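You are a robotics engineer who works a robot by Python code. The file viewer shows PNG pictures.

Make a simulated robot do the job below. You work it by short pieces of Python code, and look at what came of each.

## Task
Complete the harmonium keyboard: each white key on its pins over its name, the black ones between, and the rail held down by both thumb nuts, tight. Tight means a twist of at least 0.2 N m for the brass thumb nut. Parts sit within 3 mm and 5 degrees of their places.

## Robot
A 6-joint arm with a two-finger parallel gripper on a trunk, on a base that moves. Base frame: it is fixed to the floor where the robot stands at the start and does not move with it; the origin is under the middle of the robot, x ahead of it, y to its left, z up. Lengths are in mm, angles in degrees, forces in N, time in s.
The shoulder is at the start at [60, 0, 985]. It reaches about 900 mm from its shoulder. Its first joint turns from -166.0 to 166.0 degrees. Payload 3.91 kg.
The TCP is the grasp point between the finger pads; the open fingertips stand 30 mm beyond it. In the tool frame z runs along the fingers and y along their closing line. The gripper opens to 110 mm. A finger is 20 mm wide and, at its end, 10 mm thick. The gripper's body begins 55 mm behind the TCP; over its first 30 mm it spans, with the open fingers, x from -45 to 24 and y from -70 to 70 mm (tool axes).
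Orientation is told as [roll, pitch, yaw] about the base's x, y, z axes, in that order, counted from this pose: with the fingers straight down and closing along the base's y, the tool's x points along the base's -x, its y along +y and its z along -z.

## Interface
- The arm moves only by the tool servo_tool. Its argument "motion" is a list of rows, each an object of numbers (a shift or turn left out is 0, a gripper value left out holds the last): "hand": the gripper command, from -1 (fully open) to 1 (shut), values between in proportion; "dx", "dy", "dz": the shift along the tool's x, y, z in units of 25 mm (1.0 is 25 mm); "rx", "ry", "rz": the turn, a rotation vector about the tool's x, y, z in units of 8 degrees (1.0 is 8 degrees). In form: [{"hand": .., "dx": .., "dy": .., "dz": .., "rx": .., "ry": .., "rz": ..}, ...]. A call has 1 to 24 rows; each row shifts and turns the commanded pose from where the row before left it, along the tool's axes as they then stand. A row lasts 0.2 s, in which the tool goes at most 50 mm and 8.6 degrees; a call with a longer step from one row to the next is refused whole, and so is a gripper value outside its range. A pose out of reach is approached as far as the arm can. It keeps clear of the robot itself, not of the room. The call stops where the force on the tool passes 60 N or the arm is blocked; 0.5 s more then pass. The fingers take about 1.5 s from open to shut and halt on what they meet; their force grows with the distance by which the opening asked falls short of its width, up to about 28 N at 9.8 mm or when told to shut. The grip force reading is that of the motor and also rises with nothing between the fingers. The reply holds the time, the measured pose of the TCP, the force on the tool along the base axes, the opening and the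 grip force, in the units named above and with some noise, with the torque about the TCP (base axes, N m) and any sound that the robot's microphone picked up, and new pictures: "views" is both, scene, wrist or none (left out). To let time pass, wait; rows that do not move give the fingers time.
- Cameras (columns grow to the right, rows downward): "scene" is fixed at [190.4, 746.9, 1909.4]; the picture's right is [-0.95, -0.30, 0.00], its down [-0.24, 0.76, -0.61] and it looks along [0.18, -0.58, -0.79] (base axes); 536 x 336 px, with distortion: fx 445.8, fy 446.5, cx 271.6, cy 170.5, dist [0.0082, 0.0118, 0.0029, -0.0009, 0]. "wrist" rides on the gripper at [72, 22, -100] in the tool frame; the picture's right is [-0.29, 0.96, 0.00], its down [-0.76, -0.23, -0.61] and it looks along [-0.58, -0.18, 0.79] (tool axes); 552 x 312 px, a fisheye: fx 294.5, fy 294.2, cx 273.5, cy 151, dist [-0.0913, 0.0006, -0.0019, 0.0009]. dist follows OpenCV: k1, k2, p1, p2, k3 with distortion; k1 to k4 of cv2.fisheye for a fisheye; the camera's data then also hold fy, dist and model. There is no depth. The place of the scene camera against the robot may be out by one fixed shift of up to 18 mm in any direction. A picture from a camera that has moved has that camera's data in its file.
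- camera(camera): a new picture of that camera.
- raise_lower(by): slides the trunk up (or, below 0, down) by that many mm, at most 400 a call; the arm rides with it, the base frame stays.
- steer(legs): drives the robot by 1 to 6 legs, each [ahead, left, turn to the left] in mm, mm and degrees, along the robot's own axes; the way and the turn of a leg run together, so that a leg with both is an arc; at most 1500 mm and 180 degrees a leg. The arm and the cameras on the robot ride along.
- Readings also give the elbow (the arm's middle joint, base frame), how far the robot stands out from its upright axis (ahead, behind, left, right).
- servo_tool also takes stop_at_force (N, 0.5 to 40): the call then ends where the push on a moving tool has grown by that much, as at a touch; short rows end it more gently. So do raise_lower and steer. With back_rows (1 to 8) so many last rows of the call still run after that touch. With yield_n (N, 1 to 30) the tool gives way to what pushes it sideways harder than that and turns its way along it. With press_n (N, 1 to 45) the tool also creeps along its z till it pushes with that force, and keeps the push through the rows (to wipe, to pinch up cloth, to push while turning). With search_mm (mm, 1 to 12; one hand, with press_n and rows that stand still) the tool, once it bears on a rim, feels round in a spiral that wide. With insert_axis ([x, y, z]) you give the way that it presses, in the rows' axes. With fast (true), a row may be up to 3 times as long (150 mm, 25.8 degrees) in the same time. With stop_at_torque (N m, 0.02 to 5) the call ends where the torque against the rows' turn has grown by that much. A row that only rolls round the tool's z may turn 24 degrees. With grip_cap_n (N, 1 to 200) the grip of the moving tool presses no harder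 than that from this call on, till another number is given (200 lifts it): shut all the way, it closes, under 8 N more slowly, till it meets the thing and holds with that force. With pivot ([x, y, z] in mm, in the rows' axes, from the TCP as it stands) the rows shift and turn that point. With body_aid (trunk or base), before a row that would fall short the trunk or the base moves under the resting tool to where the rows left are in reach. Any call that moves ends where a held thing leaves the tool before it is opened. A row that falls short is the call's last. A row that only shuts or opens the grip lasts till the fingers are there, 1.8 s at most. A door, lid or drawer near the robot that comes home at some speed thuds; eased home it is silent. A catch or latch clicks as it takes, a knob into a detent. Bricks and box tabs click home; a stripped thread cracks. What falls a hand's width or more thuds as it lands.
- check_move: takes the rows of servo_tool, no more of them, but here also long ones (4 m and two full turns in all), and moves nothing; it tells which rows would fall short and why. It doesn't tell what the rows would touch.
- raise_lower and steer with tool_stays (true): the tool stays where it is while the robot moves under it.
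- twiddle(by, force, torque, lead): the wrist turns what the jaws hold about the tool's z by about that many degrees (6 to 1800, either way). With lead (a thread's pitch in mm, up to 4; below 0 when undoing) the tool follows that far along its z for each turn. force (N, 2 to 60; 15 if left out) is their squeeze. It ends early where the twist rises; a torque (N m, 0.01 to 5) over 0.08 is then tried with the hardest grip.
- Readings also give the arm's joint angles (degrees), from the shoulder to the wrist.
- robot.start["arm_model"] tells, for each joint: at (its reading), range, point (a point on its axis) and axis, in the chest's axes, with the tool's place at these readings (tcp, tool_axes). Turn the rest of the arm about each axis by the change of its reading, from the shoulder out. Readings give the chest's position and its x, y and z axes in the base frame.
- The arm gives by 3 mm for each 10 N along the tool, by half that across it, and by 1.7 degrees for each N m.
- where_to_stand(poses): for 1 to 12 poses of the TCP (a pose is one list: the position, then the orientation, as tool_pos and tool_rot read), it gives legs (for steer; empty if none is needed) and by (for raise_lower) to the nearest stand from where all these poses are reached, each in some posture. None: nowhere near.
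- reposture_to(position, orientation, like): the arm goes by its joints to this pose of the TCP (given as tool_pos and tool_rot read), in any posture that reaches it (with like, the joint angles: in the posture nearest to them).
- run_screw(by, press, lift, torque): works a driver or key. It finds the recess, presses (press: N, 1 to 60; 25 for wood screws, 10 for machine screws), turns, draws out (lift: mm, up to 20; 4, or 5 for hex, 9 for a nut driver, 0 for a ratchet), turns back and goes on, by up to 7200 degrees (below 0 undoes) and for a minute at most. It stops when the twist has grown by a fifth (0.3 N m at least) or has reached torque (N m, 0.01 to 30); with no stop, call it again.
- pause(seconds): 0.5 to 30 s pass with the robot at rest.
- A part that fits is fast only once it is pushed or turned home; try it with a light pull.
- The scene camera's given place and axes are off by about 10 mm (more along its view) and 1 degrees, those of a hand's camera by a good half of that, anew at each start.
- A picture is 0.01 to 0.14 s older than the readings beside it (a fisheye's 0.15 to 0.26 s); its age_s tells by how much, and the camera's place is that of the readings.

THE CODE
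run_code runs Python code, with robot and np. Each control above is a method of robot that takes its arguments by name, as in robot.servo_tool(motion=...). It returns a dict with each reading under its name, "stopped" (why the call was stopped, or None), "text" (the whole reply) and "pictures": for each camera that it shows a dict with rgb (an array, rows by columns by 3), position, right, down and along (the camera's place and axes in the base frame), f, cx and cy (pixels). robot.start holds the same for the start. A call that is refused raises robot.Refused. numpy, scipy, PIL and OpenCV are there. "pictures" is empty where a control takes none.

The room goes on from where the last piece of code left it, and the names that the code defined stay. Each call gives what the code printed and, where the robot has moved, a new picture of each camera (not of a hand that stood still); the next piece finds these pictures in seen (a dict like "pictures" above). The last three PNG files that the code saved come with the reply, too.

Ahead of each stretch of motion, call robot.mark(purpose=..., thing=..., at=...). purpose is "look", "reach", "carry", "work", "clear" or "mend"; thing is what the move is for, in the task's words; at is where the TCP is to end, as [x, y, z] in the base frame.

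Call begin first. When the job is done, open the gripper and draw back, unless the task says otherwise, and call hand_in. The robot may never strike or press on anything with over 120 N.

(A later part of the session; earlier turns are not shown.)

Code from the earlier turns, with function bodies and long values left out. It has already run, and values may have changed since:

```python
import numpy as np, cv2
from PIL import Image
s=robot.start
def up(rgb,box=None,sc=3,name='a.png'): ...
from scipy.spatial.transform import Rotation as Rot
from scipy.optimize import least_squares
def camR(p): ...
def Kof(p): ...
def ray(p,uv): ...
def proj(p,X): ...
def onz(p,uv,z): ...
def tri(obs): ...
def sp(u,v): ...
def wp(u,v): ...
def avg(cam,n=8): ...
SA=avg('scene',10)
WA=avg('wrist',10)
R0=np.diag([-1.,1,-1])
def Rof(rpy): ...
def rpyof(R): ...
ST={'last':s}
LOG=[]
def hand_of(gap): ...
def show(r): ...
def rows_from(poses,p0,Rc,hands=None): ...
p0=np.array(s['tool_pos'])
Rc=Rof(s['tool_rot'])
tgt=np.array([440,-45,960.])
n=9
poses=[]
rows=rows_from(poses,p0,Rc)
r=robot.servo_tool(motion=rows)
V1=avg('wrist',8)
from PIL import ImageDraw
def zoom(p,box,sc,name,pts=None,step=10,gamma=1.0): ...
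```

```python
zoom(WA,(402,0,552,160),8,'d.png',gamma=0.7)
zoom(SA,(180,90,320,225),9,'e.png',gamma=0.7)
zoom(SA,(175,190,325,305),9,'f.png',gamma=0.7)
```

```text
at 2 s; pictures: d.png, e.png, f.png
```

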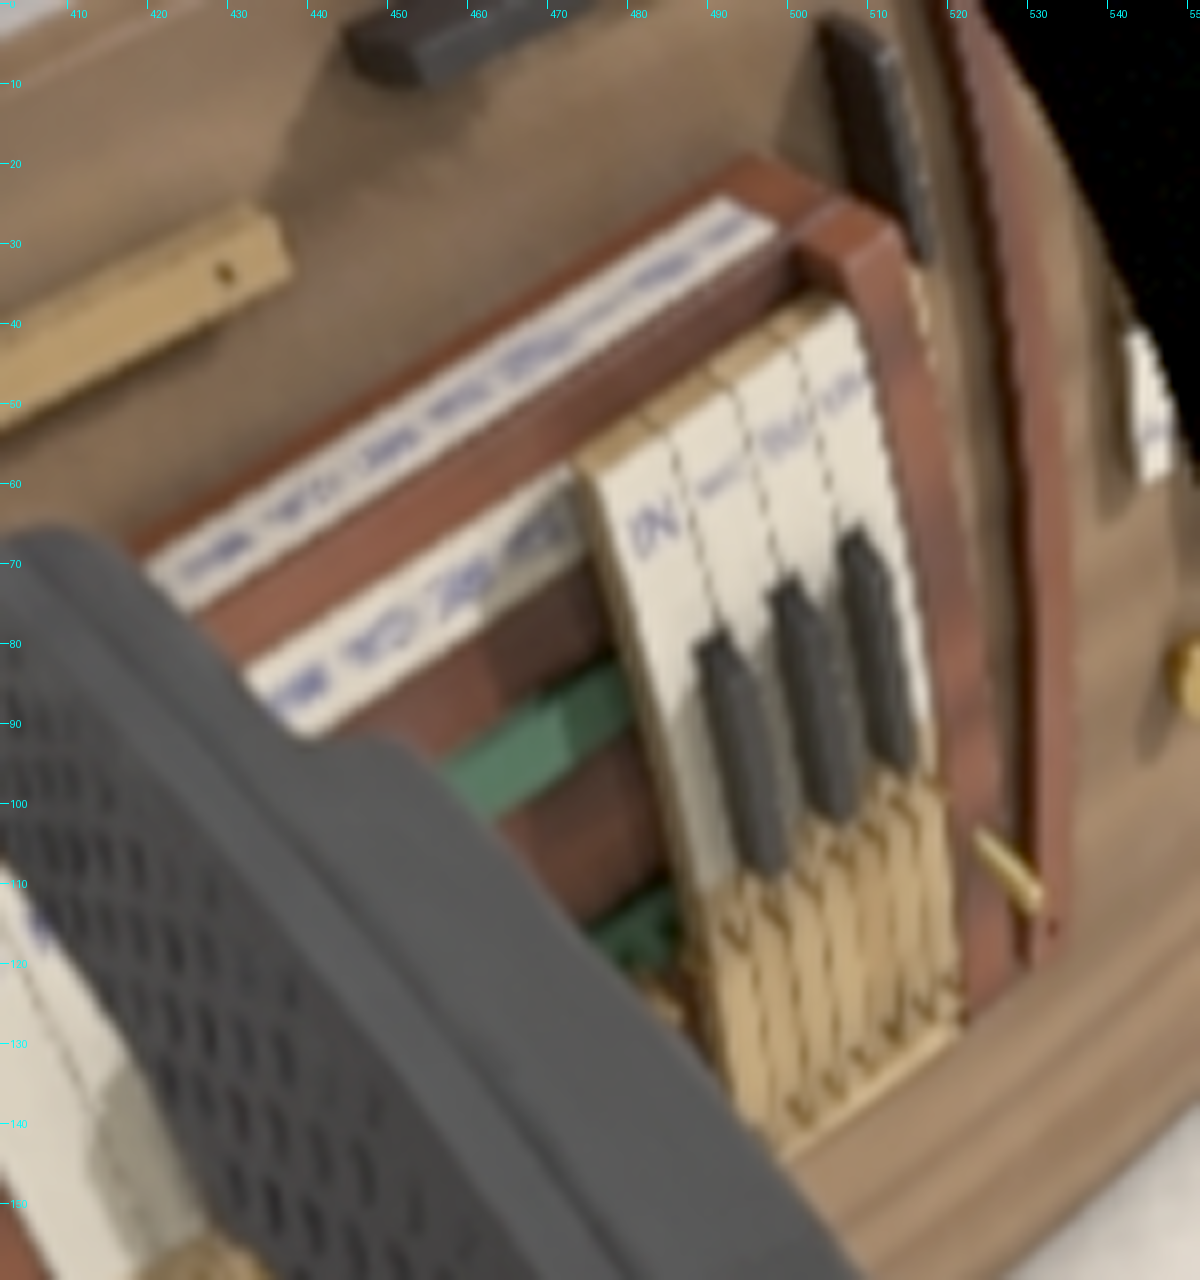

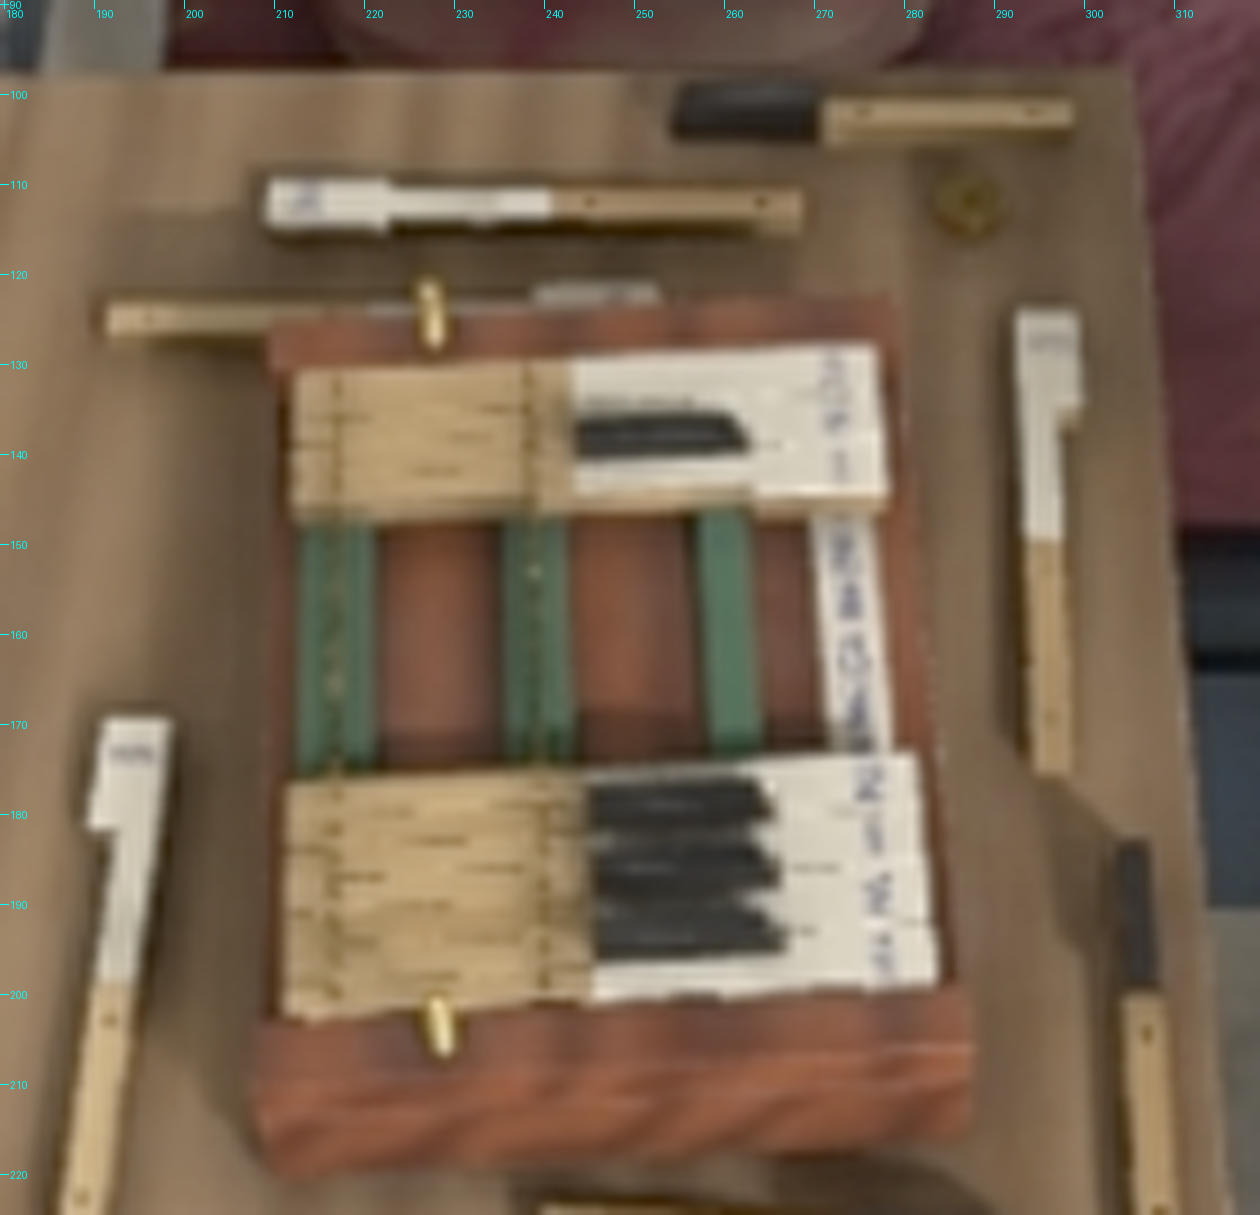

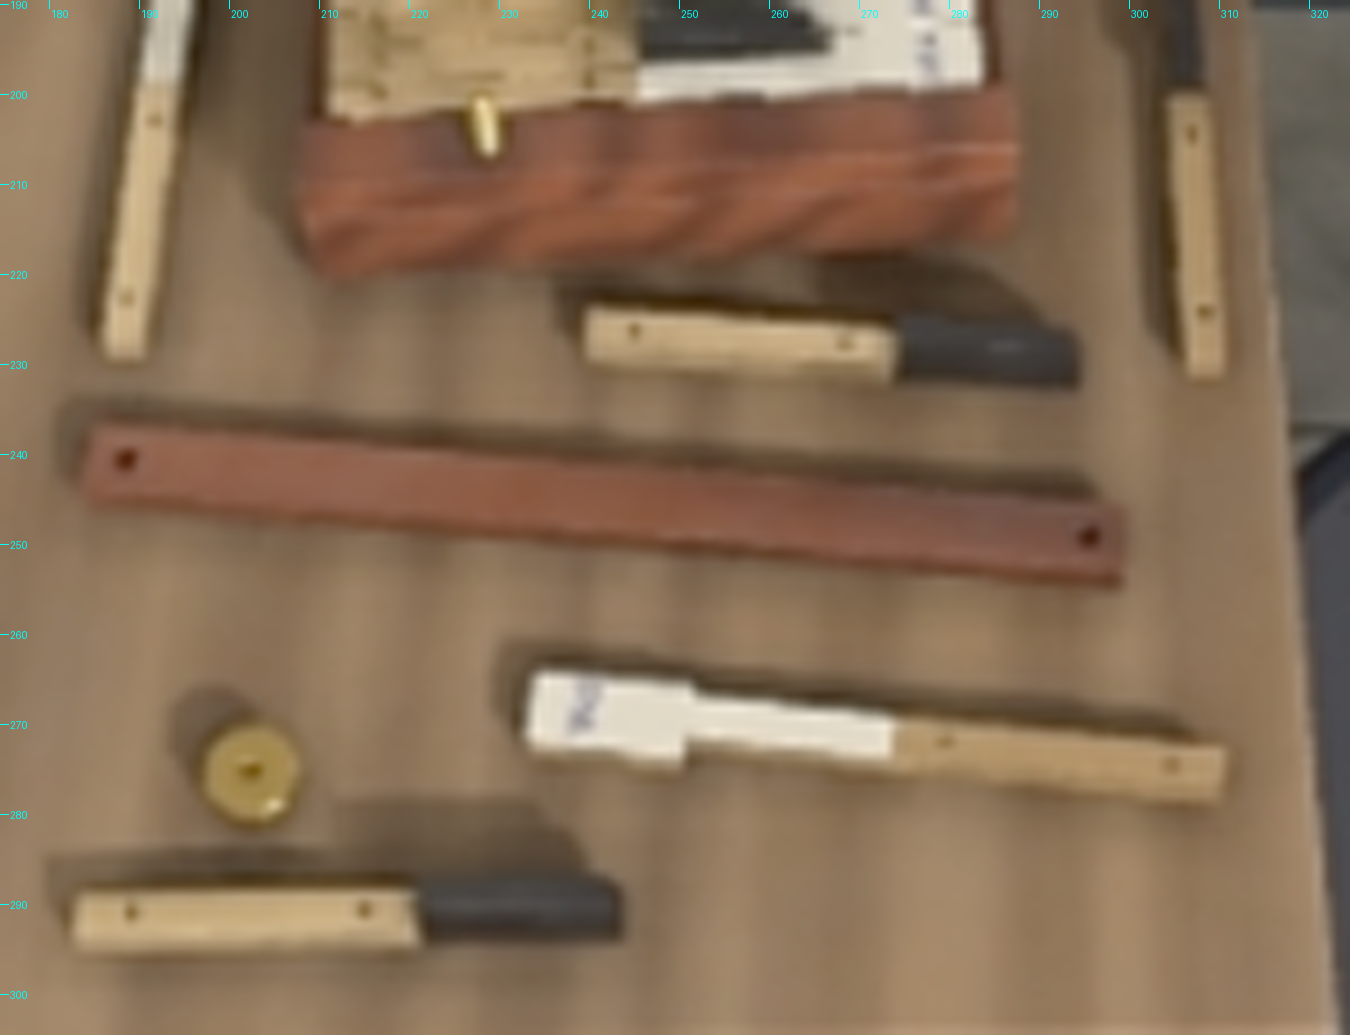

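```python
def Z(box,sc): return lambda X,Y:(box[0]+(X+.5)/sc-.5,box[1]+(Y+.5)/sc-.5)
VIEWS={'S':SA,'W0':WA,'V1':V1}
OBS=[]  # (view,name,u,v,sigma)
def add(view,z,d,sig=0.4):
    for k,(X,Y) in d.items():
        u,v=z(X,Y);OBS.append((view,k,u,v,sig))
add('V1',Z((15,0),7),{'B1b':(147,539),'B1f':(299,826),'REb':(549,902),'N1':(319,537),'GAc1':(439,163),'GAc2':(493,282),'Hc1':(792,546),'Hc2':(1273,264),'GAc3':(677,42)})
add('V1',Z((190,110),9),{'SAf':(50,922),'SAb':(262,1173),'Hw1':(48,575),'Hw2':(570,392)})
add('V1',Z((310,85),9),{'MAf':(1108,839),'Hw3':(724,208)})
add('V1',Z((370,0),8),{'N2':(1370,876),'B4b':(1425,957)},0.6)
add('W0',Z((245,55),7),{'B1b':(140,472),'B1f':(304,674),'REb':(567,684),'REf':(683,853),'N1':(387,458),'GAc1':(526,187),'GAc2':(580,272),'Hc1':(989,437),'SAf':(994,963),'SAb':(1056,1080),'Hw1':(1171,768),'GAc3':(743,113)})
add('W0',Z((402,0),8),{'GAb':(225,273),'Hc3':(594,475),'Hc4':(843,303),'RL1':(1053,927),'Hw3':(703,893)},0.5)
add('W0',Z((220,0),4),{'GAf':(704,207)})
add('S',Z((180,90),9),{'B1b':(1032,111),'B1f':(863,111),'REb':(762,202),'REf':(590,202),'N1':(969,201),'GAc1':(1077,309),'GAc2':(1014,309),'Hc1':(876,343),'Hc2':(888,494),'Hc3':(917,752),'Hc4':(937,982),'SAb':(150,319),'Hw1':(572,357),'Hw2':(574,494),'GAb':(1051,716)},0.4)
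add('S',Z((175,190),9),{'MAf':(154,120),'MAb':(126,298),'B3b':(635,331),'B3f':(845,343),'B2f':(1192,133),'B2b':(1205,312),'RL1':(126,460),'RL2':(1090,537),'PAf':(946,741),'PAb':(1172,765),'N2':(252,770),'B4b':(131,912),'B4f':(364,909)},0.3)
def corr(p,cal):
    q=dict(p);C=camR(p)
    x=cal[:6] if p['model']=='fisheye' else cal[6:12]
    q['position']=p['position']+C.T@x[:3]
    C2=Rot.from_rotvec(np.radians(x[3:6])).as_matrix()@C
    q['right'],q['down'],q['along']=C2
    return q
CAL=np.zeros(12);PTS={}
def BA(extra=None,verbose=True,viewsig=(0.3,0.05)):
    global CAL,PTS,VADJ
    cnt={}
    for o in OBS: cnt.setdefault(o[1],set()).add(o[0])
    names=sorted(k for k in cnt if len(cnt[k])>=2)
    ob=[o for o in OBS if o[1] in names]
    vs=sorted({o[0] for o in ob})
    X0=[PTS[k] if k in PTS else tri([(corr(VIEWS[o[0]],CAL),o[2:4]) for o in ob if o[1]==k])[0] for k in names]
    idx={k:i for i,k in enumerate(names)}
    byv={v:[o for o in ob if o[0]==v] for v in vs}
    def cam(v,x):
        a=x[12+6*vs.index(v):18+6*vs.index(v)]
        return corr(corr(VIEWS[v],x[:12]),np.r_[a,a])
    n0=12+6*len(vs)
    def f(x):
        P=x[n0:].reshape(-1,3);res=[]
        for v in vs:
            o=byv[v];uv=proj(cam(v,x),P[[idx[a[1]] for a in o]])
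            res.append(((uv-np.array([a[2:4] for a in o]))/np.array([a[4] for a in o])[:,None]).ravel())
        res.append(x[:12]/np.array([4,4,4,.5,.5,.5,10,10,14,1,1,1]))
        res.append(x[12:n0]/np.tile([viewsig[0]]*3+[viewsig[1]]*3,len(vs)))
        if extra: res.append(np.array(extra({k:P[idx[k]] for k in names})))
        return np.concatenate(res)
    sol=least_squares(f,np.r_[CAL,np.zeros(6*len(vs)),np.ravel(X0)],loss='soft_l1',f_scale=2)
    x=sol.x;CAL=x[:12].copy();P=x[n0:].reshape(-1,3);PTS={k:P[idx[k]] for k in names}
    VADJ={v:cam(v,x) for v in vs}
    cov=np.linalg.inv(sol.jac.T@sol.jac);sd=np.sqrt(np.diag(cov))
    print('cal',CAL.round(2),'\nsd',sd[:12].round(2),'cost',round(sol.cost,1),len(ob))
    if verbose:
        for k in names:
            print(k,PTS[k].round(1),sd[n0+3*idx[k]:n0+3*idx[k]+3].round(1),[(o[0],)+tuple((proj(VADJ[o[0]],PTS[k])[0]-np.array(o[2:4])).round(1).tolist()) for o in ob if o[1]==k])
    return sol
def extra(P):
    ws=[k for k in P if k[:2] in('SA','RE','GA','MA','PA','B1','B2','B3','B4') and k[2:] in('f','b')]
    m=np.mean([P[k][2] for k in ws]);res=[(P[k][2]-m)/0.3 for k in ws]
    return res
sol=BA(extra)
```

```text
cal [ 0.41  2.06  1.03  0.17  0.19 -0.4   4.82  4.93 -0.96  0.71 -0.43 -0.25] 
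sd [3.59 3.74 3.91 0.2  0.18 0.22 6.88 6.93 6.81 0.28 0.31 0.26] cost 9.8 53
B1b [ 427.8 -327.3  826.1] [4.7 4.4 4.2] [('V1', -0.1, -0.2), ('W0', 0.0, 0.3), ('S', 0.1, 0.1)]
B1f [ 489.8 -308.6  826.2] [4.8 4.5 4.2] [('V1', -0.0, 0.0), ('W0', -0.0, -0.0), ('S', -0.1, 0.0)]
B4b [504.8 396.6 826.1] [4.1 4.2 4.2] [('V1', 0.3, 0.2), ('S', 0.1, -0.0)]
GAb [346.4 -51.3 826.2] [3.8 3.8 4.2] [('W0', -0.1, 0.0), ('S', 0.0, 0.1)]
GAc1 [ 385.6 -232.9  826.5] [4.4 4.1 4.3] [('V1', -0.1, -0.0), ('W0', -0.0, 0.1), ('S', -0.1, 0.2)]
GAc2 [ 407.  -226.4  826.4] [4.4 4.1 4.3] [('V1', -0.1, 0.2), ('W0', 0.0, -0.1), ('S', 0.1, 0.2)]
GAc3 [ 380.7 -186.3  826.7] [4.2 4.  4.3] [('V1', 0.0, -0.1), ('W0', -0.0, 0.1)]
Hc1 [ 440.2 -155.5  872. ] [4.3 4.  4.2] [('V1', -0.0, -0.2), ('W0', -0.0, 0.4), ('S', -0.2, 0.1)]
Hc2 [418.1 -95.6 867.5] [4.2 4.  5.3] [('V1', -0.0, -0.1), ('S', -0.2, -0.1)]
Hc3 [377.    8.7 871.6] [3.9 3.7 4.3] [('W0', -0.0, 0.0), ('S', 0.0, 0.0)]
Hc4 [346.9  90.5 870.5] [3.7 3.6 4.4] [('W0', 0.0, -0.0), ('S', -0.0, -0.0)]
Hw1 [ 537.3 -116.4  874.4] [4.6 4.2 4.3] [('V1', -0.1, 0.5), ('W0', -0.1, -1.1), ('S', 0.1, 0.2)]
Hw2 [518.9 -63.  870.4] [4.6 4.1 4.6] [('V1', 0.0, -0.1), ('S', -0.2, -0.3)]
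Hw3 [476.4  47.  872.8] [4.7 4.1 5.6] [('V1', -0.0, 0.0), ('W0', 0.0, -0.1)]
MAf [602.3 153.5 826.2] [4.6 4.2 4.2] [('V1', -0.0, -0.1), ('S', -0.1, 0.0)]
N1 [ 437.9 -275.7  828.3] [4.6 4.3 4.3] [('V1', 0.2, 0.1), ('W0', 0.0, -0.1), ('S', 0.2, -0.6)]
N2 [487.5 349.1 828.9] [4.  4.  4.4] [('V1', -0.1, 0.3), ('S', 0.1, 0.1)]
REb [ 511.  -251.1  826.2] [4.8 4.4 4.2] [('V1', 0.1, 0.0), ('W0', -0.1, 0.1), ('S', 0.2, 0.2)]
REf [ 573.2 -232.4  826.2] [5.  4.6 4.2] [('W0', -0.0, -0.0), ('S', -0.0, 0.1)]
RL1 [562.2 267.7 826.8] [4.5 4.2 4.7] [('W0', 0.0, -0.1), ('S', -0.0, -0.0)]
SAb [ 707.4 -130.7  826.1] [5.5 4.8 4.2] [('V1', -0.0, -0.0), ('W0', 0.2, -0.0), ('S', -0.0, -0.2)]
SAf [ 645.8 -150.7  826.2] [5.2 4.6 4.2] [('V1', -0.0, -0.0), ('W0', 0.0, 0.1)]
at 2 s; pictures: none, as the robot has not moved
```

```python
def toolcam(p,rd):
    R=Rof(rd['tool_rot']);t=np.array(rd['tool_pos']);q=dict(p)
    q['position']=R.T@(p['position']-t);q['right'],q['down'],q['along']=camR(p)@R
    return q
RD={'W0':s,'V1':r}
T1=toolcam(VADJ['V1'],r)
print(T1['position'])
tips=[(x,y,30) for x in(-10,10) for y in(-55,55,-65,65)]
uv=proj(T1,tips);print(uv.round(1))
zoom(V1,(130,110,210,190),12,'a.png',pts=uv,gamma=0.8)
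zoom(V1,(380,50,460,130),12,'b.png',pts=uv,gamma=0.8)
za=Z((190,110),9);zb=Z((310,85),9)
C=VADJ['V1']
hf=[za(203,648),za(347,602),za(461,565),za(579,525),zb(803,316)];hb=[za(490,1023),za(628,990),za(735,963),za(831,935),zb(868,805),zb(974,768),zb(1072,727)]
th=np.radians(21);ex=np.array([np.cos(th),np.sin(th),0]);ey=np.array([-np.sin(th),np.cos(th),0])
def hc(X): X=np.atleast_2d(X);return np.c_[X@ex,X@ey,X[:,2]]
print(hc(onz(C,hf,872)).round(1));print(hc(onz(C,hb,872)).round(1))
pb=[za(699,402),za(821,363),za(945,319),za(1071,281),zb(116,461),zb(247,419),zb(378,373),zb(511,331),zb(640,288)]
pt=[za(833,530),za(961,485),za(1094,438),zb(150,620),zb(301,572),zb(441,524),zb(579,476),zb(712,430)]
for z in(858,861,864): print(z,hc(onz(C,pb,z)).round(1).T)
for z in(876,879,882): print(z,hc(onz(C,pt,z)).round(1).T)
print({k:hc(PTS[k]).round(1) for k in PTS if k[0]=='H'})
```

```text
[  68.64161282   22.29157195 -100.43637721]
[[185.8 147.7]
 [377.8  97.9]
 [171.8 151.8]
 [394.7  94. ]
 [170.1 119.9]
 [372.6  63.6]
 [155.9 124.9]
 [390.6  60. ]]
[[ 475.8 -292.8  872. ]
 [ 475.8 -275.9  872. ]
 [ 475.9 -263.1  872. ]
 [ 475.7 -250.4  872. ]
 [ 476.2 -121.   872. ]]
[[ 540.8 -293.4  872. ]
 [ 541.2 -275.9  872. ]
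 [ 541.4 -262.8  872. ]
 [ 541.1 -251.   872. ]
 [ 541.5 -121.7  872. ]
 [ 541.9 -108.6  872. ]
 [ 541.4  -95.9  872. ]]
858 [[ 476.6  476.8  476.6  477.1  476.9  477.1  477.   477.3  477.4]
 [-238.5 -225.7 -212.7 -200.1 -187.3 -174.1 -160.7 -147.1 -133.5]
 [ 858.   858.   858.   858.   858.   858.   858.   858.   858. ]]
861 [[ 474.4  474.7  474.5  475.   474.7  475.   474.8  475.2  475.3]
 [-237.5 -224.9 -212.1 -199.6 -187.  -174.  -160.8 -147.4 -134. ]
 [ 861.   861.   861.   861.   861.   861.   861.   861.   861. ]]
864 [[ 472.3  472.5  472.3  472.8  472.6  472.8  472.7  473.   473.1]
 [-236.5 -224.1 -211.5 -199.2 -186.8 -174.  -161.  -147.8 -134.6]
 [ 864.   864.   864.   864.   864.   864.   864.   864.   864. ]]
876 [[ 482.5  482.1  481.7  482.   482.2  482.2  482.1  482.1]
 [-227.2 -214.4 -201.2 -188.2 -173.7 -160.  -146.4 -132.9]
 [ 876.   876.   876.   876.   876.   876.   876.   876. ]]
879 [[ 480.1  479.7  479.3  479.5  479.8  479.7  479.6  479.6]
 [-226.3 -213.7 -200.8 -187.9 -173.6 -160.2 -146.8 -133.5]
 [ 879.   879.   879.   879.   879.   879.   879.   879. ]]
882 [[ 477.6  477.2  476.9  477.1  477.4  477.3  477.2  477.2]
 [-225.4 -213.  -200.3 -187.6 -173.6 -160.4 -147.2 -134.2]
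 [ 882.   882.   882.   882.   882.   882.   882.   882. ]]
{'Hc1': array([[ 355.2, -303. ,  872. ]]), 'Hc2': array([[ 356. , -239.1,  867.5]]), 'Hc3': array([[ 355.1, -127. ,  871.6]]), 'Hc4': array([[356.3, -39.8, 870.5]]), 'Hw1': array([[ 459.9, -301.2,  874.4]]), 'Hw2': array([[ 461.9, -244.8,  870.4]]), 'Hw3': array([[ 461.6, -126.8,  872.8]])}
at 2 s; pictures: a.png, b.png
```

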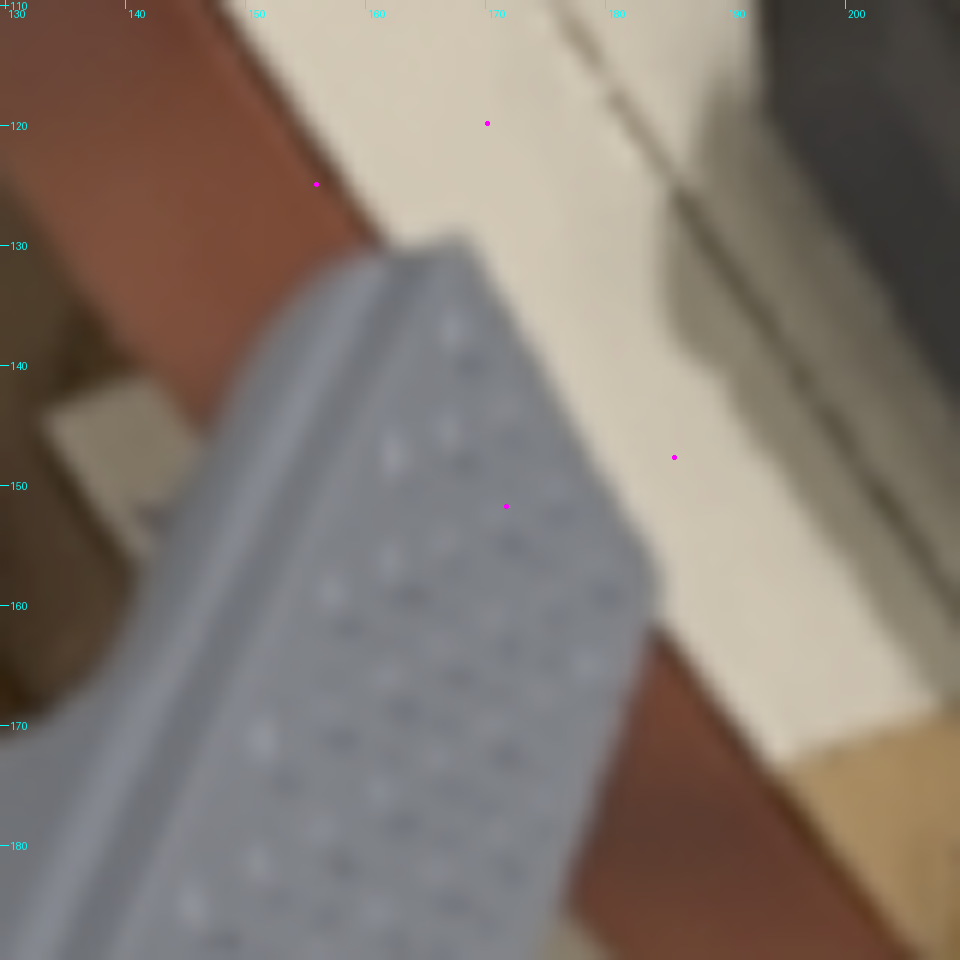

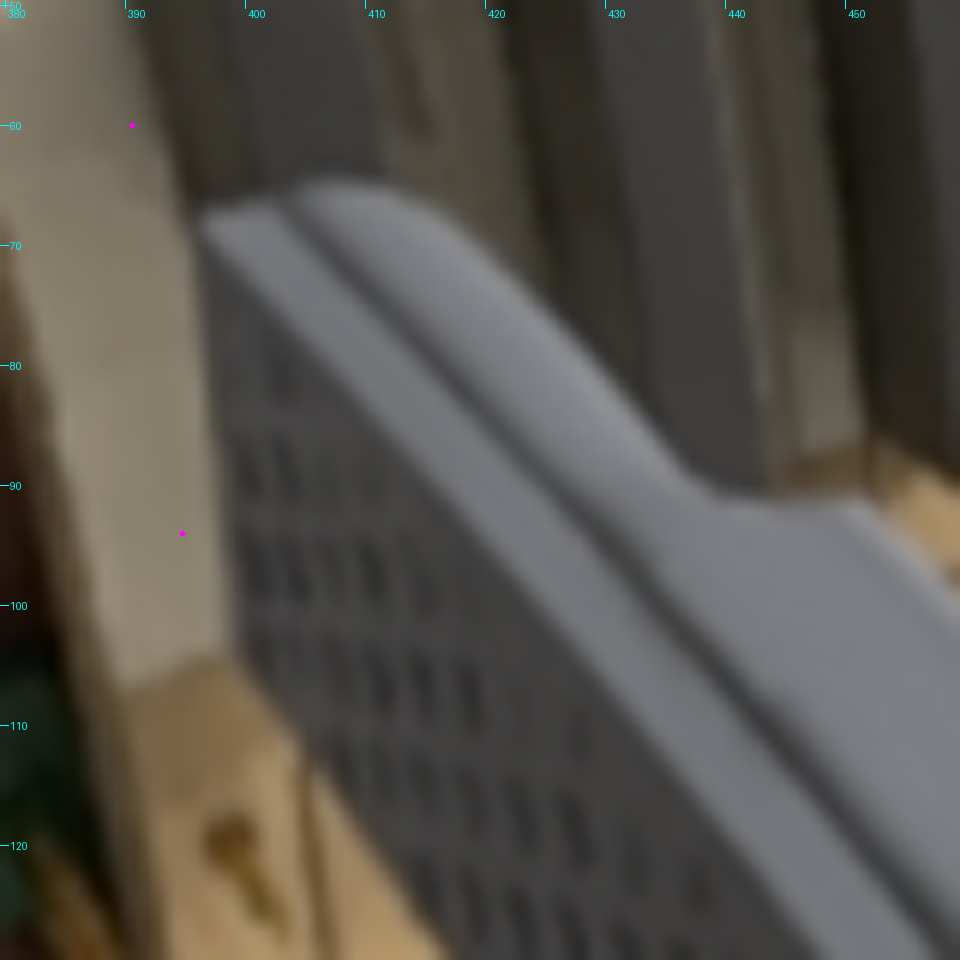

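```python
ob=np.array([(168.6,128.9),(185,157.5),(396.2,67.3),(399.3,104)])
for z in(30,25,20,15,10): print(z,onz(T1,ob,z).round(1).tolist())
# pad edges (direction of the finger)
zoom(V1,(60,110,220,290),7,'a.png',gamma=0.8)
zoom(V1,(380,50,552,220),7,'b.png',gamma=0.8)
```

```text
30 [[5.0, -58.8, 30.0], [-16.4, -58.9, 30.0], [5.4, 67.6, 30.0], [-16.8, 67.2, 30.0]]
25 [[7.5, -55.7, 25.0], [-13.1, -55.8, 25.0], [7.8, 65.9, 25.0], [-13.5, 65.5, 25.0]]
20 [[9.9, -52.6, 20.0], [-9.8, -52.7, 20.0], [10.2, 64.1, 20.0], [-10.2, 63.8, 20.0]]
15 [[12.3, -49.5, 15.0], [-6.6, -49.6, 15.0], [12.6, 62.4, 15.0], [-7.0, 62.0, 15.0]]
10 [[14.8, -46.4, 10.0], [-3.3, -46.5, 10.0], [15.1, 60.7, 10.0], [-3.7, 60.3, 10.0]]
at 2 s; pictures: a.png, b.png
```

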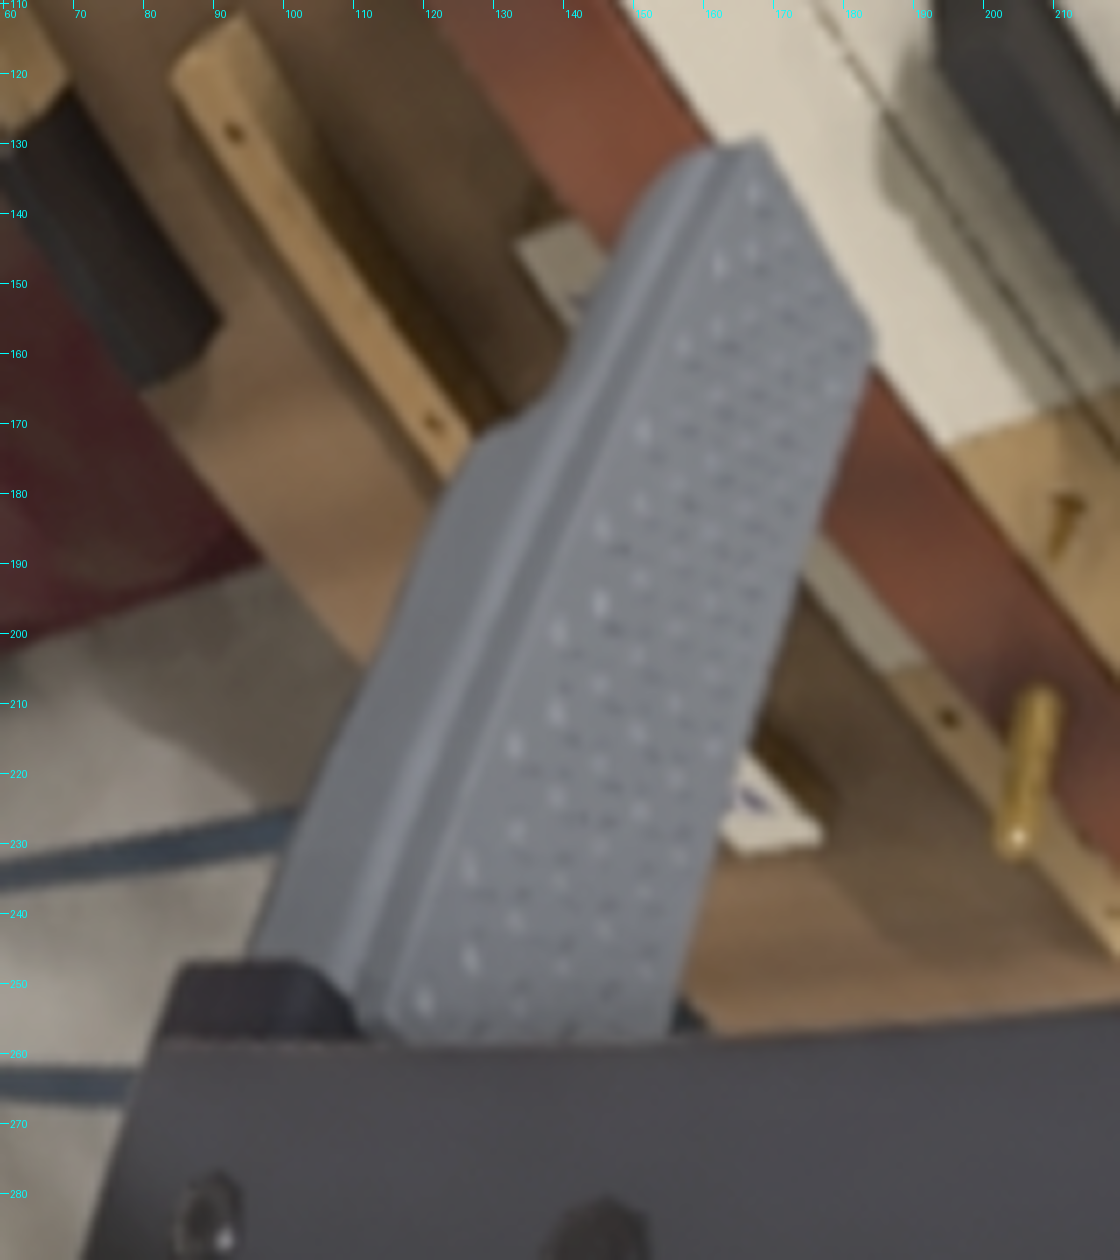

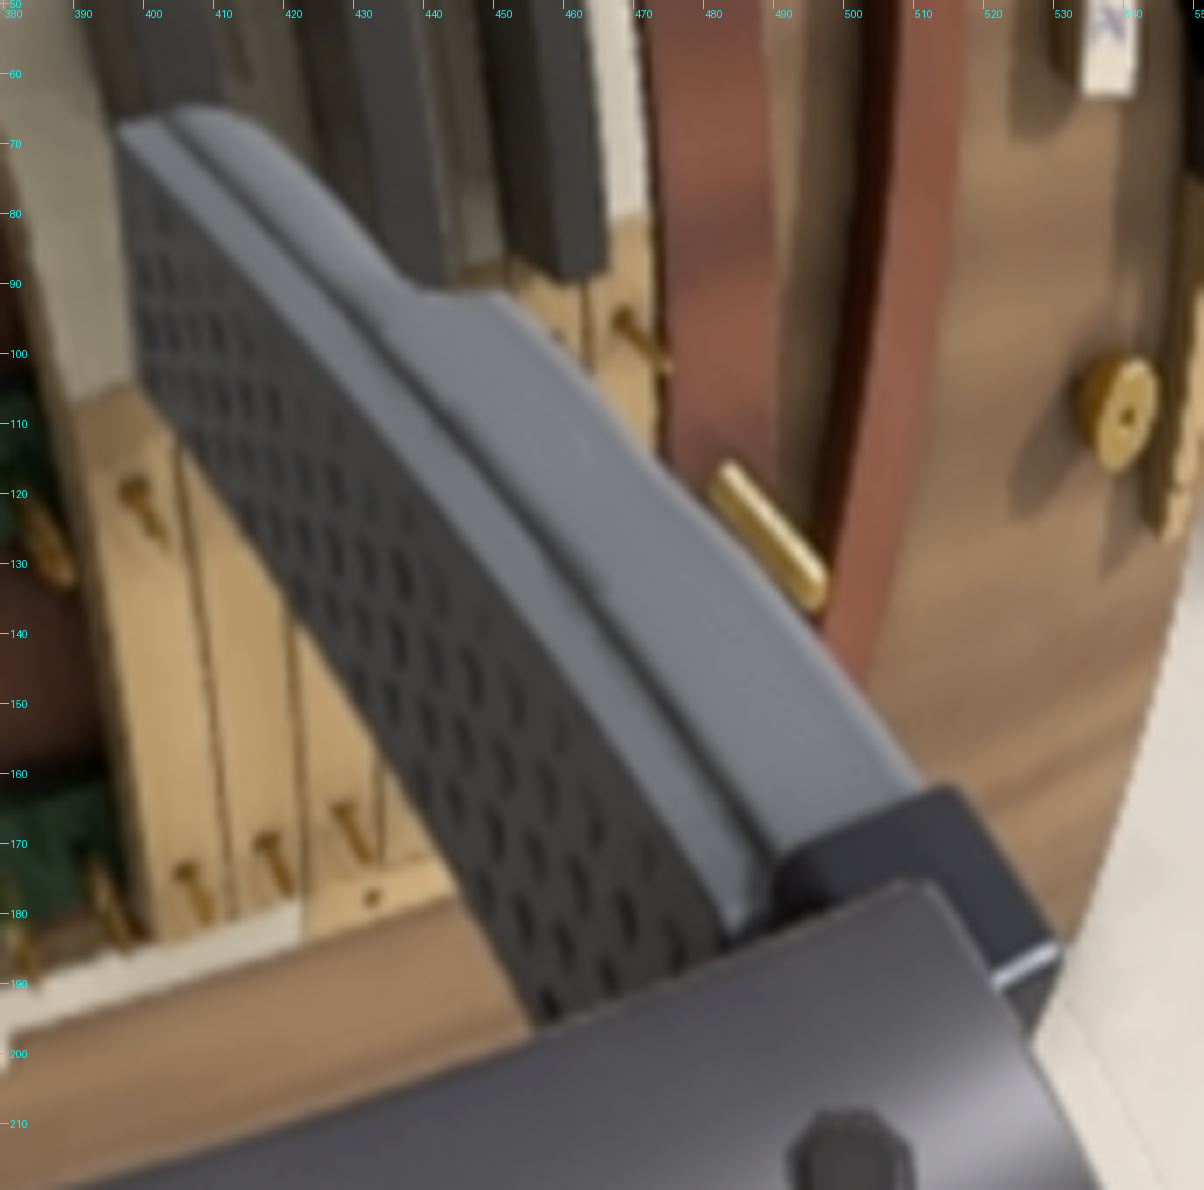

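```python
from scipy.interpolate import PchipInterpolator
ST['last']=r; ST['gap']=110.; ST['yaw']=15.1
def unwrap(y,ref): return y+360*np.round((ref-y)/360)
def cur():
    rd=ST['last'];rp=np.array(rd['tool_rot'],float);rp[2]=unwrap(rp[2],ST['yaw']);return np.array(rd['tool_pos'],float),rp
def servo(rows,quiet=False,**kw):
    rd=robot.servo_tool(motion=rows,**kw);ST['last']=rd;LOG.append(rd)
    if not quiet: show(rd)
    return rd
def plan(way,rpy,gap=None,blend=25,vmax=45,wmax=8.3,turn=(0,1),p0=None,r0=None,gapat=(0,0.7)):
    P0,RP0=cur()
    if p0 is not None: P0=np.array(p0,float)
    if r0 is not None: RP0=np.array(r0,float)
    W=[P0]+[np.array(w,float) for w in way];pts=[W[0]]
    for i in range(1,len(W)-1):
        a,b,c=W[i-1],W[i],W[i+1];l1=np.linalg.norm(b-a);l2=np.linalg.norm(c-b)
        A=b+(a-b)*min(blend/l1,0.5);B=b+(c-b)*min(blend/l2,0.5)
        for t in np.linspace(0,1,12): pts.append((1-t)**2*A+2*t*(1-t)*b+t*t*B)
    pts.append(W[-1]);pts=np.array(pts)
    d=np.r_[0,np.cumsum(np.linalg.norm(np.diff(pts,axis=0),axis=1)+1e-6)];L=d[-1]
    u=np.linspace(0,1,801);P=np.c_[[np.interp(u*L,d,pts[:,k]) for k in range(3)]].T
    rpy=np.array(rpy,float);w=np.clip((u-turn[0])/(turn[1]-turn[0]),0,1)
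    A=RP0+(rpy-RP0)*w[:,None]
    c=np.maximum(np.linalg.norm(np.diff(P,axis=0),axis=1)/vmax,np.linalg.norm(np.diff(A,axis=0),axis=1)/wmax)+1e-9
    T=np.r_[0,np.cumsum(c)];n=max(int(np.ceil(T[-1]+1.0)),2)
    wt=np.ones(n)
    if n>=3: wt[0]=0.6;wt[-1]=0.4
    while T[-1]/wt.sum()>1.0: n+=1;wt=np.ones(n);wt[0]=0.6;wt[-1]=0.4
    ts=np.cumsum(wt)/wt.sum()*T[-1];us=np.interp(ts,T,u)
    poses=[(np.array([np.interp(a,u,P[:,k]) for k in range(3)]),Rof([np.interp(a,u,A[:,k]) for k in range(3)])) for a in us]
    hands=None
    if gap is not None:
        g0=ST['gap'];hands=[hand_of(g0+(gap-g0)*np.clip(((i+1)/n-gapat[0])/(gapat[1]-gapat[0]),0,1)) for i in range(n)]
        hands=[h if (i+1)/n>gapat[0] else None for i,h in enumerate(hands)]
    return rows_from(poses,P0,Rof(RP0),hands)
def go(way,rpy,gap=None,check=True,skw={},quiet=False,**kw):
    rows=plan(way,rpy,gap,**kw)
    if check:
        t=robot.check_move(motion=rows[:24])['text']
        if 'every row' not in t: print(t);raise RuntimeError('reach')
    k=int(np.ceil(len(rows)/24));m=int(np.ceil(len(rows)/k))
    for i in range(0,len(rows),m):
        rd=servo(rows[i:i+m],quiet=quiet or i+m<len(rows),**skw)
        if rd['stopped']: print('STOPPED',rd['stopped']);break
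    ST['yaw']=rpy[2]
    if gap is not None: ST['gap']=gap
    return rd
def snap(name,n=6):
    p=avg('wrist',n+1);p['rgb']=np.mean([q['rgb'].astype(float) for q in p['all'][1:]],0).round().astype(np.uint8);del p['all']
    VIEWS[name]=p;RD[name]=ST['last'];return p
CS=VADJ['S']
KEY={}
for k in('PA','MA','GA','SA','RE','B1','B2','B3','B4'):
    q=[]
    for e in 'fb':
        if k+e in PTS: q.append(PTS[k+e])
        else:
            o=[o for o in OBS if o[1]==k+e][0];q.append(onz(VADJ[o[0]],o[2:4],826.2)[0])
    d=q[1]-q[0];KEY[k]=((q[0]+q[1])/2,np.degrees(np.arctan2(d[1],d[0])),np.linalg.norm(d));print(k,KEY[k][0].round(1),round(KEY[k][1],1),round(KEY[k][2],1))
# the real camera seems 6 mm to the tool's -y: shift the estimate
c,h,_=KEY['PA'];c=c+np.array([1,-6,0]);h=h%360
tgt=np.array([c[0],c[1],905.])
print(len(plan([[c[0]+15,c[1]-70,962],tgt],[0,0,h],42,blend=60)))
robot.mark(purpose='reach',thing='white key PA',at=[float(c[0]),float(c[1]),846.])
rd=go([[c[0]+15,c[1]-70,962],tgt],[0,0,h],42,blend=60)
V2=snap('V2');up(V2['rgb'],None,3,'a.png')
```

```text
PA [269.5 275.7 826.2] -169.4 65.0
MA [593.4 184.8 826.2] 105.8 65.0
GA [355.9 -82.4 826.2] 107.0 65.1
SA [ 676.6 -140.7  826.1] 18.0 64.8
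RE [ 542.1 -241.8  826.2] -163.2 64.9
B1 [ 458.8 -317.9  826.1] -163.2 64.8
B2 [274.5  92.2 826.2] 107.7 65.1
B3 [399.1 173.7 826.2] 13.3 64.7
B4 [473.9 386.8 826.2] 17.6 64.8
23
{'t': 8.0, 'tool_pos': [266.8, 268.4, 903.9], 'tool_rot': [0.4, 0.0, -169.5], 'ft_force': [0.0, -0.3, -0.3], 'wrist_torque': [0.02, -0.01, 0.01], 'finger_gap': 42.1, 'grasp_force': 0.0, 'stopped': None}
   joint angles: [-52.4, 19.3, 0.0, 108.4, -0.1, 52.5, -138.0] | joints allow a turn about the tool's z of: [310.0, -30.0]
at 8 s; pictures: scene, wrist, a.png
```

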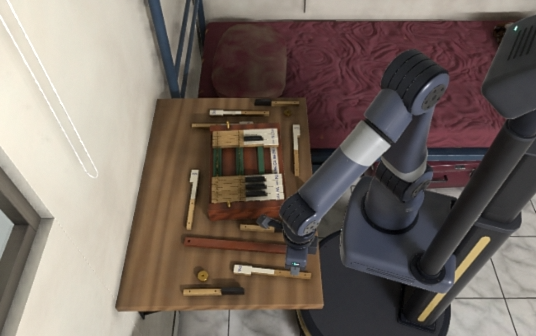

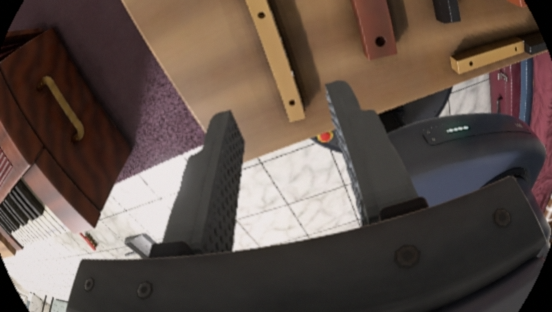

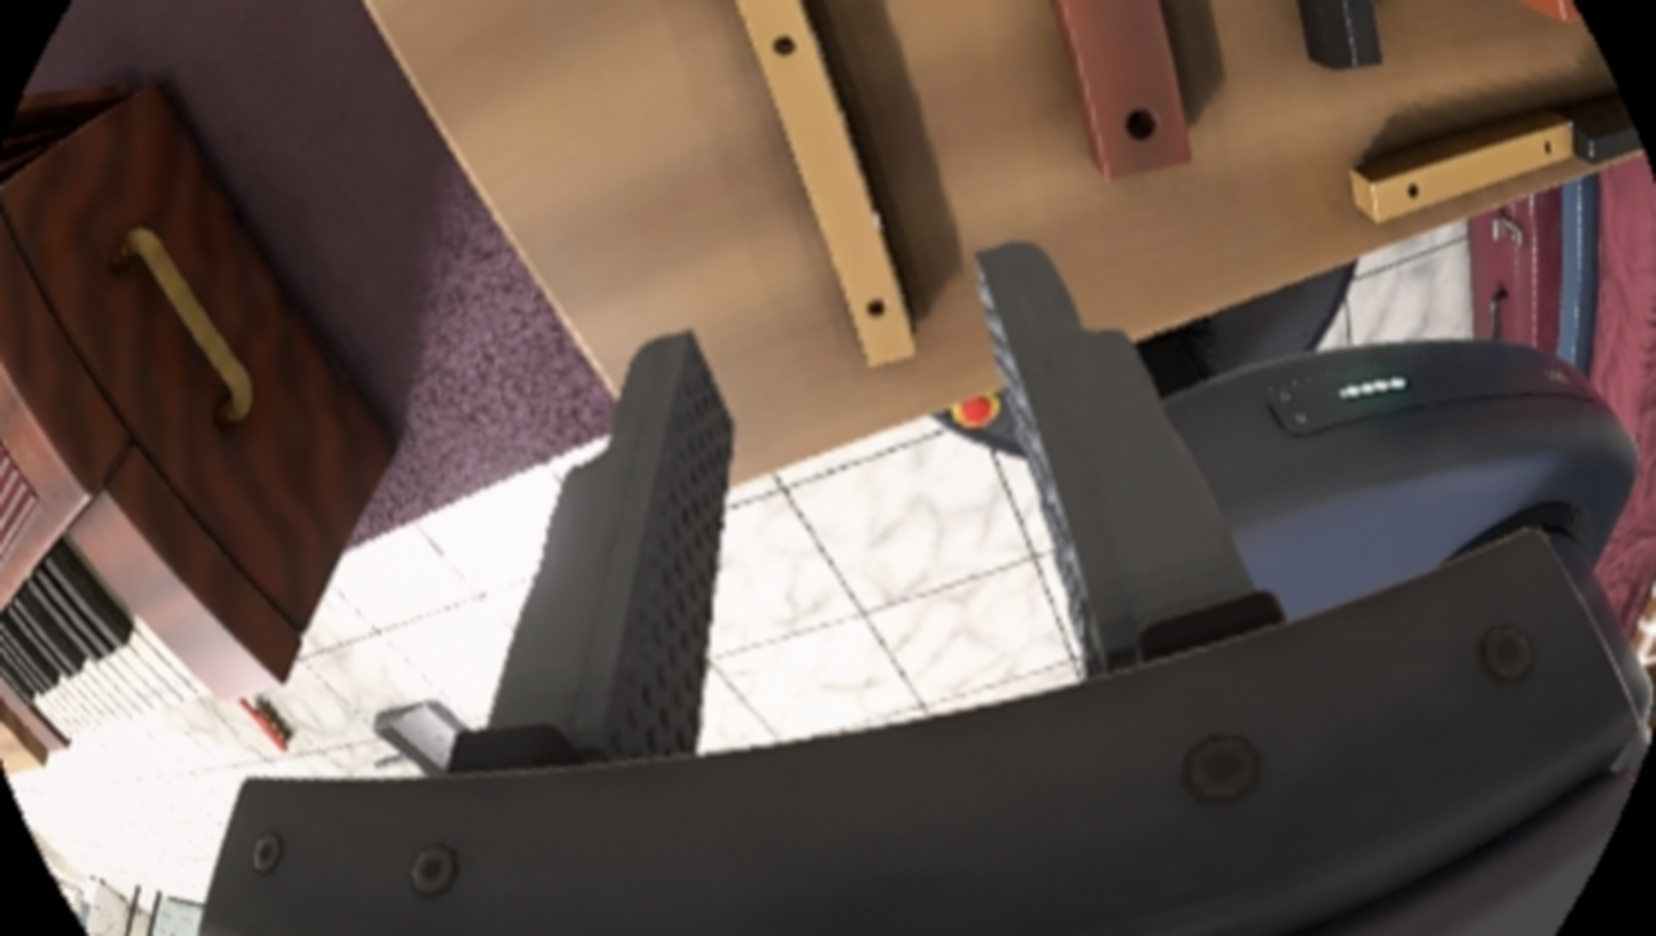

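```python
def blob(p,uv,rad=5):
    g=p['rgb'].astype(float).sum(2);u,v=uv
    for it in range(3):
        x0,y0=int(round(u)),int(round(v));R=int(np.ceil(rad))+1
        yy,xx=np.mgrid[max(y0-R,0):min(y0+R+1,g.shape[0]),max(x0-R,0):min(x0+R+1,g.shape[1])];a=g[yy,xx];rr=np.hypot(xx-u,yy-v)
        bg=np.median(a[(rr>rad-1)&(rr<=rad+0.5)]);mn=a[rr<=rad].min()
        w=np.clip((bg-a)/(bg-mn),0,1);w=np.clip((w-0.25)/0.5,0,1)*(rr<=rad)
        u,v=(w*xx).sum()/w.sum(),(w*yy).sum()/w.sum()
    return (u,v),2*np.sqrt(w.sum()/np.pi)
def addb(view,z,d,rad=5,sig=0.25):
    for k,xy in d.items():
        uv,dia=blob(VIEWS[view],z(*xy[:2]),xy[2] if len(xy)>2 else rad);OBS.append((view,k,uv[0],uv[1],sig));print(k,np.round(uv,2),round(dia,1))
z3=Z((0,0),3)
addb('V2',z3,{'PAf':(784,45,6),'PAb':(876,307),'RL2':(1140,123,8),'B2b':(1413,190,3.5),'B2f':(1547,147,2.5)})
add('V1',Z((60,110),7),{'REf':(433,424)})
sol=BA(extra)
T2=toolcam(VADJ['V2'],RD['V2']);print(toolcam(V2,RD['V2'])['position'],T2['position'])
zoom(V2,(200,70,360,160),8,'a.png',gamma=0.6)
```

```text
PAf [260.88  14.9 ] 6.3
PAb [291.55 102.37] 5.2
RL2 [379.62  41.2 ] 9.4
B2b [470.56  63.23] 3.6
B2f [515.47  48.71] 2.9
cal [-4.78  4.47  3.    0.24  0.27 -0.54  1.75  2.03 -1.26  0.65 -0.49 -0.42] 
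sd [1.23 2.7  3.54 0.17 0.14 0.17 6.23 6.19 6.1  0.26 0.28 0.22] cost 11.7 64
B1b [ 430.3 -333.9  825.1] [1.7 1.6 4.5] [('V1', -0.1, -0.2), ('W0', 0.1, 0.3), ('S', 0.1, 0.1)]
B1f [ 492.7 -315.3  825.1] [1.8 1.7 4.5] [('V1', -0.0, 0.0), ('W0', 0.0, -0.0), ('S', -0.0, 0.0)]
B2b [268.  119.1 825.2] [0.7 0.9 4.5] [('S', 0.0, 0.0), ('V2', 0.0, -0.0)]
B2f [287.5  56.7 825.2] [0.6 1.  4.5] [('S', 0.1, 0.0), ('V2', 0.0, -0.0)]
B4b [509.7 392.6 825.1] [1.6 1.7 4.5] [('V1', 0.3, 0.2), ('S', 0.1, -0.0)]
GAb [349.4 -56.8 825.1] [1.  1.2 4.5] [('W0', 0.0, 0.1), ('S', 0.1, 0.0)]
GAc1 [ 388.3 -239.2  825.2] [1.4 1.3 4.6] [('V1', -0.1, -0.0), ('W0', -0.0, 0.0), ('S', -0.0, 0.2)]
GAc2 [ 409.8 -232.7  825.1] [1.4 1.4 4.6] [('V1', -0.1, 0.2), ('W0', 0.0, -0.2), ('S', 0.1, 0.2)]
GAc3 [ 383.5 -192.4  825.4] [1.3 1.2 4.6] [('V1', 0.0, -0.0), ('W0', -0.0, 0.1)]
Hc1 [ 443.4 -161.6  870.9] [1.2 1.3 4.5] [('V1', -0.0, -0.2), ('W0', -0.0, 0.4), ('S', -0.2, 0.1)]
Hc2 [ 421.3 -101.3  866.5] [1.2 1.7 5.5] [('V1', -0.0, -0.0), ('S', -0.2, -0.1)]
Hc3 [380.4   3.4 870.4] [0.9 1.1 4.6] [('W0', -0.0, 0.0), ('S', 0.0, 0.0)]
Hc4 [350.4  85.7 869.3] [0.9 1.1 4.6] [('W0', 0.0, -0.0), ('S', -0.0, -0.0)]
Hw1 [ 541.  -122.5  873.5] [1.4 1.4 4.6] [('V1', -0.1, 0.4), ('W0', -0.1, -1.1), ('S', 0.0, 0.2)]
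Hw2 [522.6 -68.8 869.6] [1.7 1.3 4.9] [('V1', 0.0, -0.1), ('S', -0.2, -0.3)]
Hw3 [480.5  42.1 871.4] [2.2 2.  5.7] [('V1', -0.0, 0.0), ('W0', 0.1, -0.1)]
MAf [607.  148.4 825.2] [1.4 1.3 4.6] [('V1', -0.1, -0.1), ('S', -0.1, 0.0)]
N1 [ 440.7 -282.3  827.1] [1.6 1.5 4.6] [('V1', 0.2, 0.1), ('W0', 0.0, -0.1), ('S', 0.2, -0.6)]
N2 [492.2 345.  828. ] [1.4 1.5 4.7] [('V1', -0.1, 0.3), ('S', 0.1, 0.1)]
PAb [241.5 265.9 825.1] [1.  1.1 4.5] [('S', -0.1, -0.1), ('V2', -0.0, 0.0)]
PAf [305.5 278.1 825.2] [0.9 1.1 4.5] [('S', -0.1, 0.1), ('V2', 0.0, 0.0)]
REb [ 514.2 -257.7  825.2] [1.6 1.6 4.5] [('V1', 0.1, 0.0), ('W0', -0.1, 0.1), ('S', 0.2, 0.2)]
REf [ 576.9 -239.4  825.2] [1.8 1.7 4.5] [('W0', -0.1, 0.1), ('S', -0.1, 0.0), ('V1', 0.1, -0.2)]
RL1 [567.  263.  825.8] [1.7 1.5 5. ] [('W0', 0.0, -0.1), ('S', -0.0, -0.0)]
RL2 [282.4 202.9 824.3] [0.9 1.3 5.1] [('S', 0.0, -0.0), ('V2', -0.0, -0.0)]
SAb [ 711.8 -137.4  825.1] [2.2 1.8 4.6] [('V1', -0.1, -0.0), ('W0', 0.2, -0.0), ('S', -0.1, -0.2)]
SAf [ 649.9 -157.3  825.1] [1.9 1.7 4.5] [('V1', -0.0, -0.0), ('W0', 0.0, 0.1)]
[ 73.33898335  20.38472542 -98.76009564] [ 69.59065619  14.22604449 -99.11568314]
at 8 s; pictures: a.png
```

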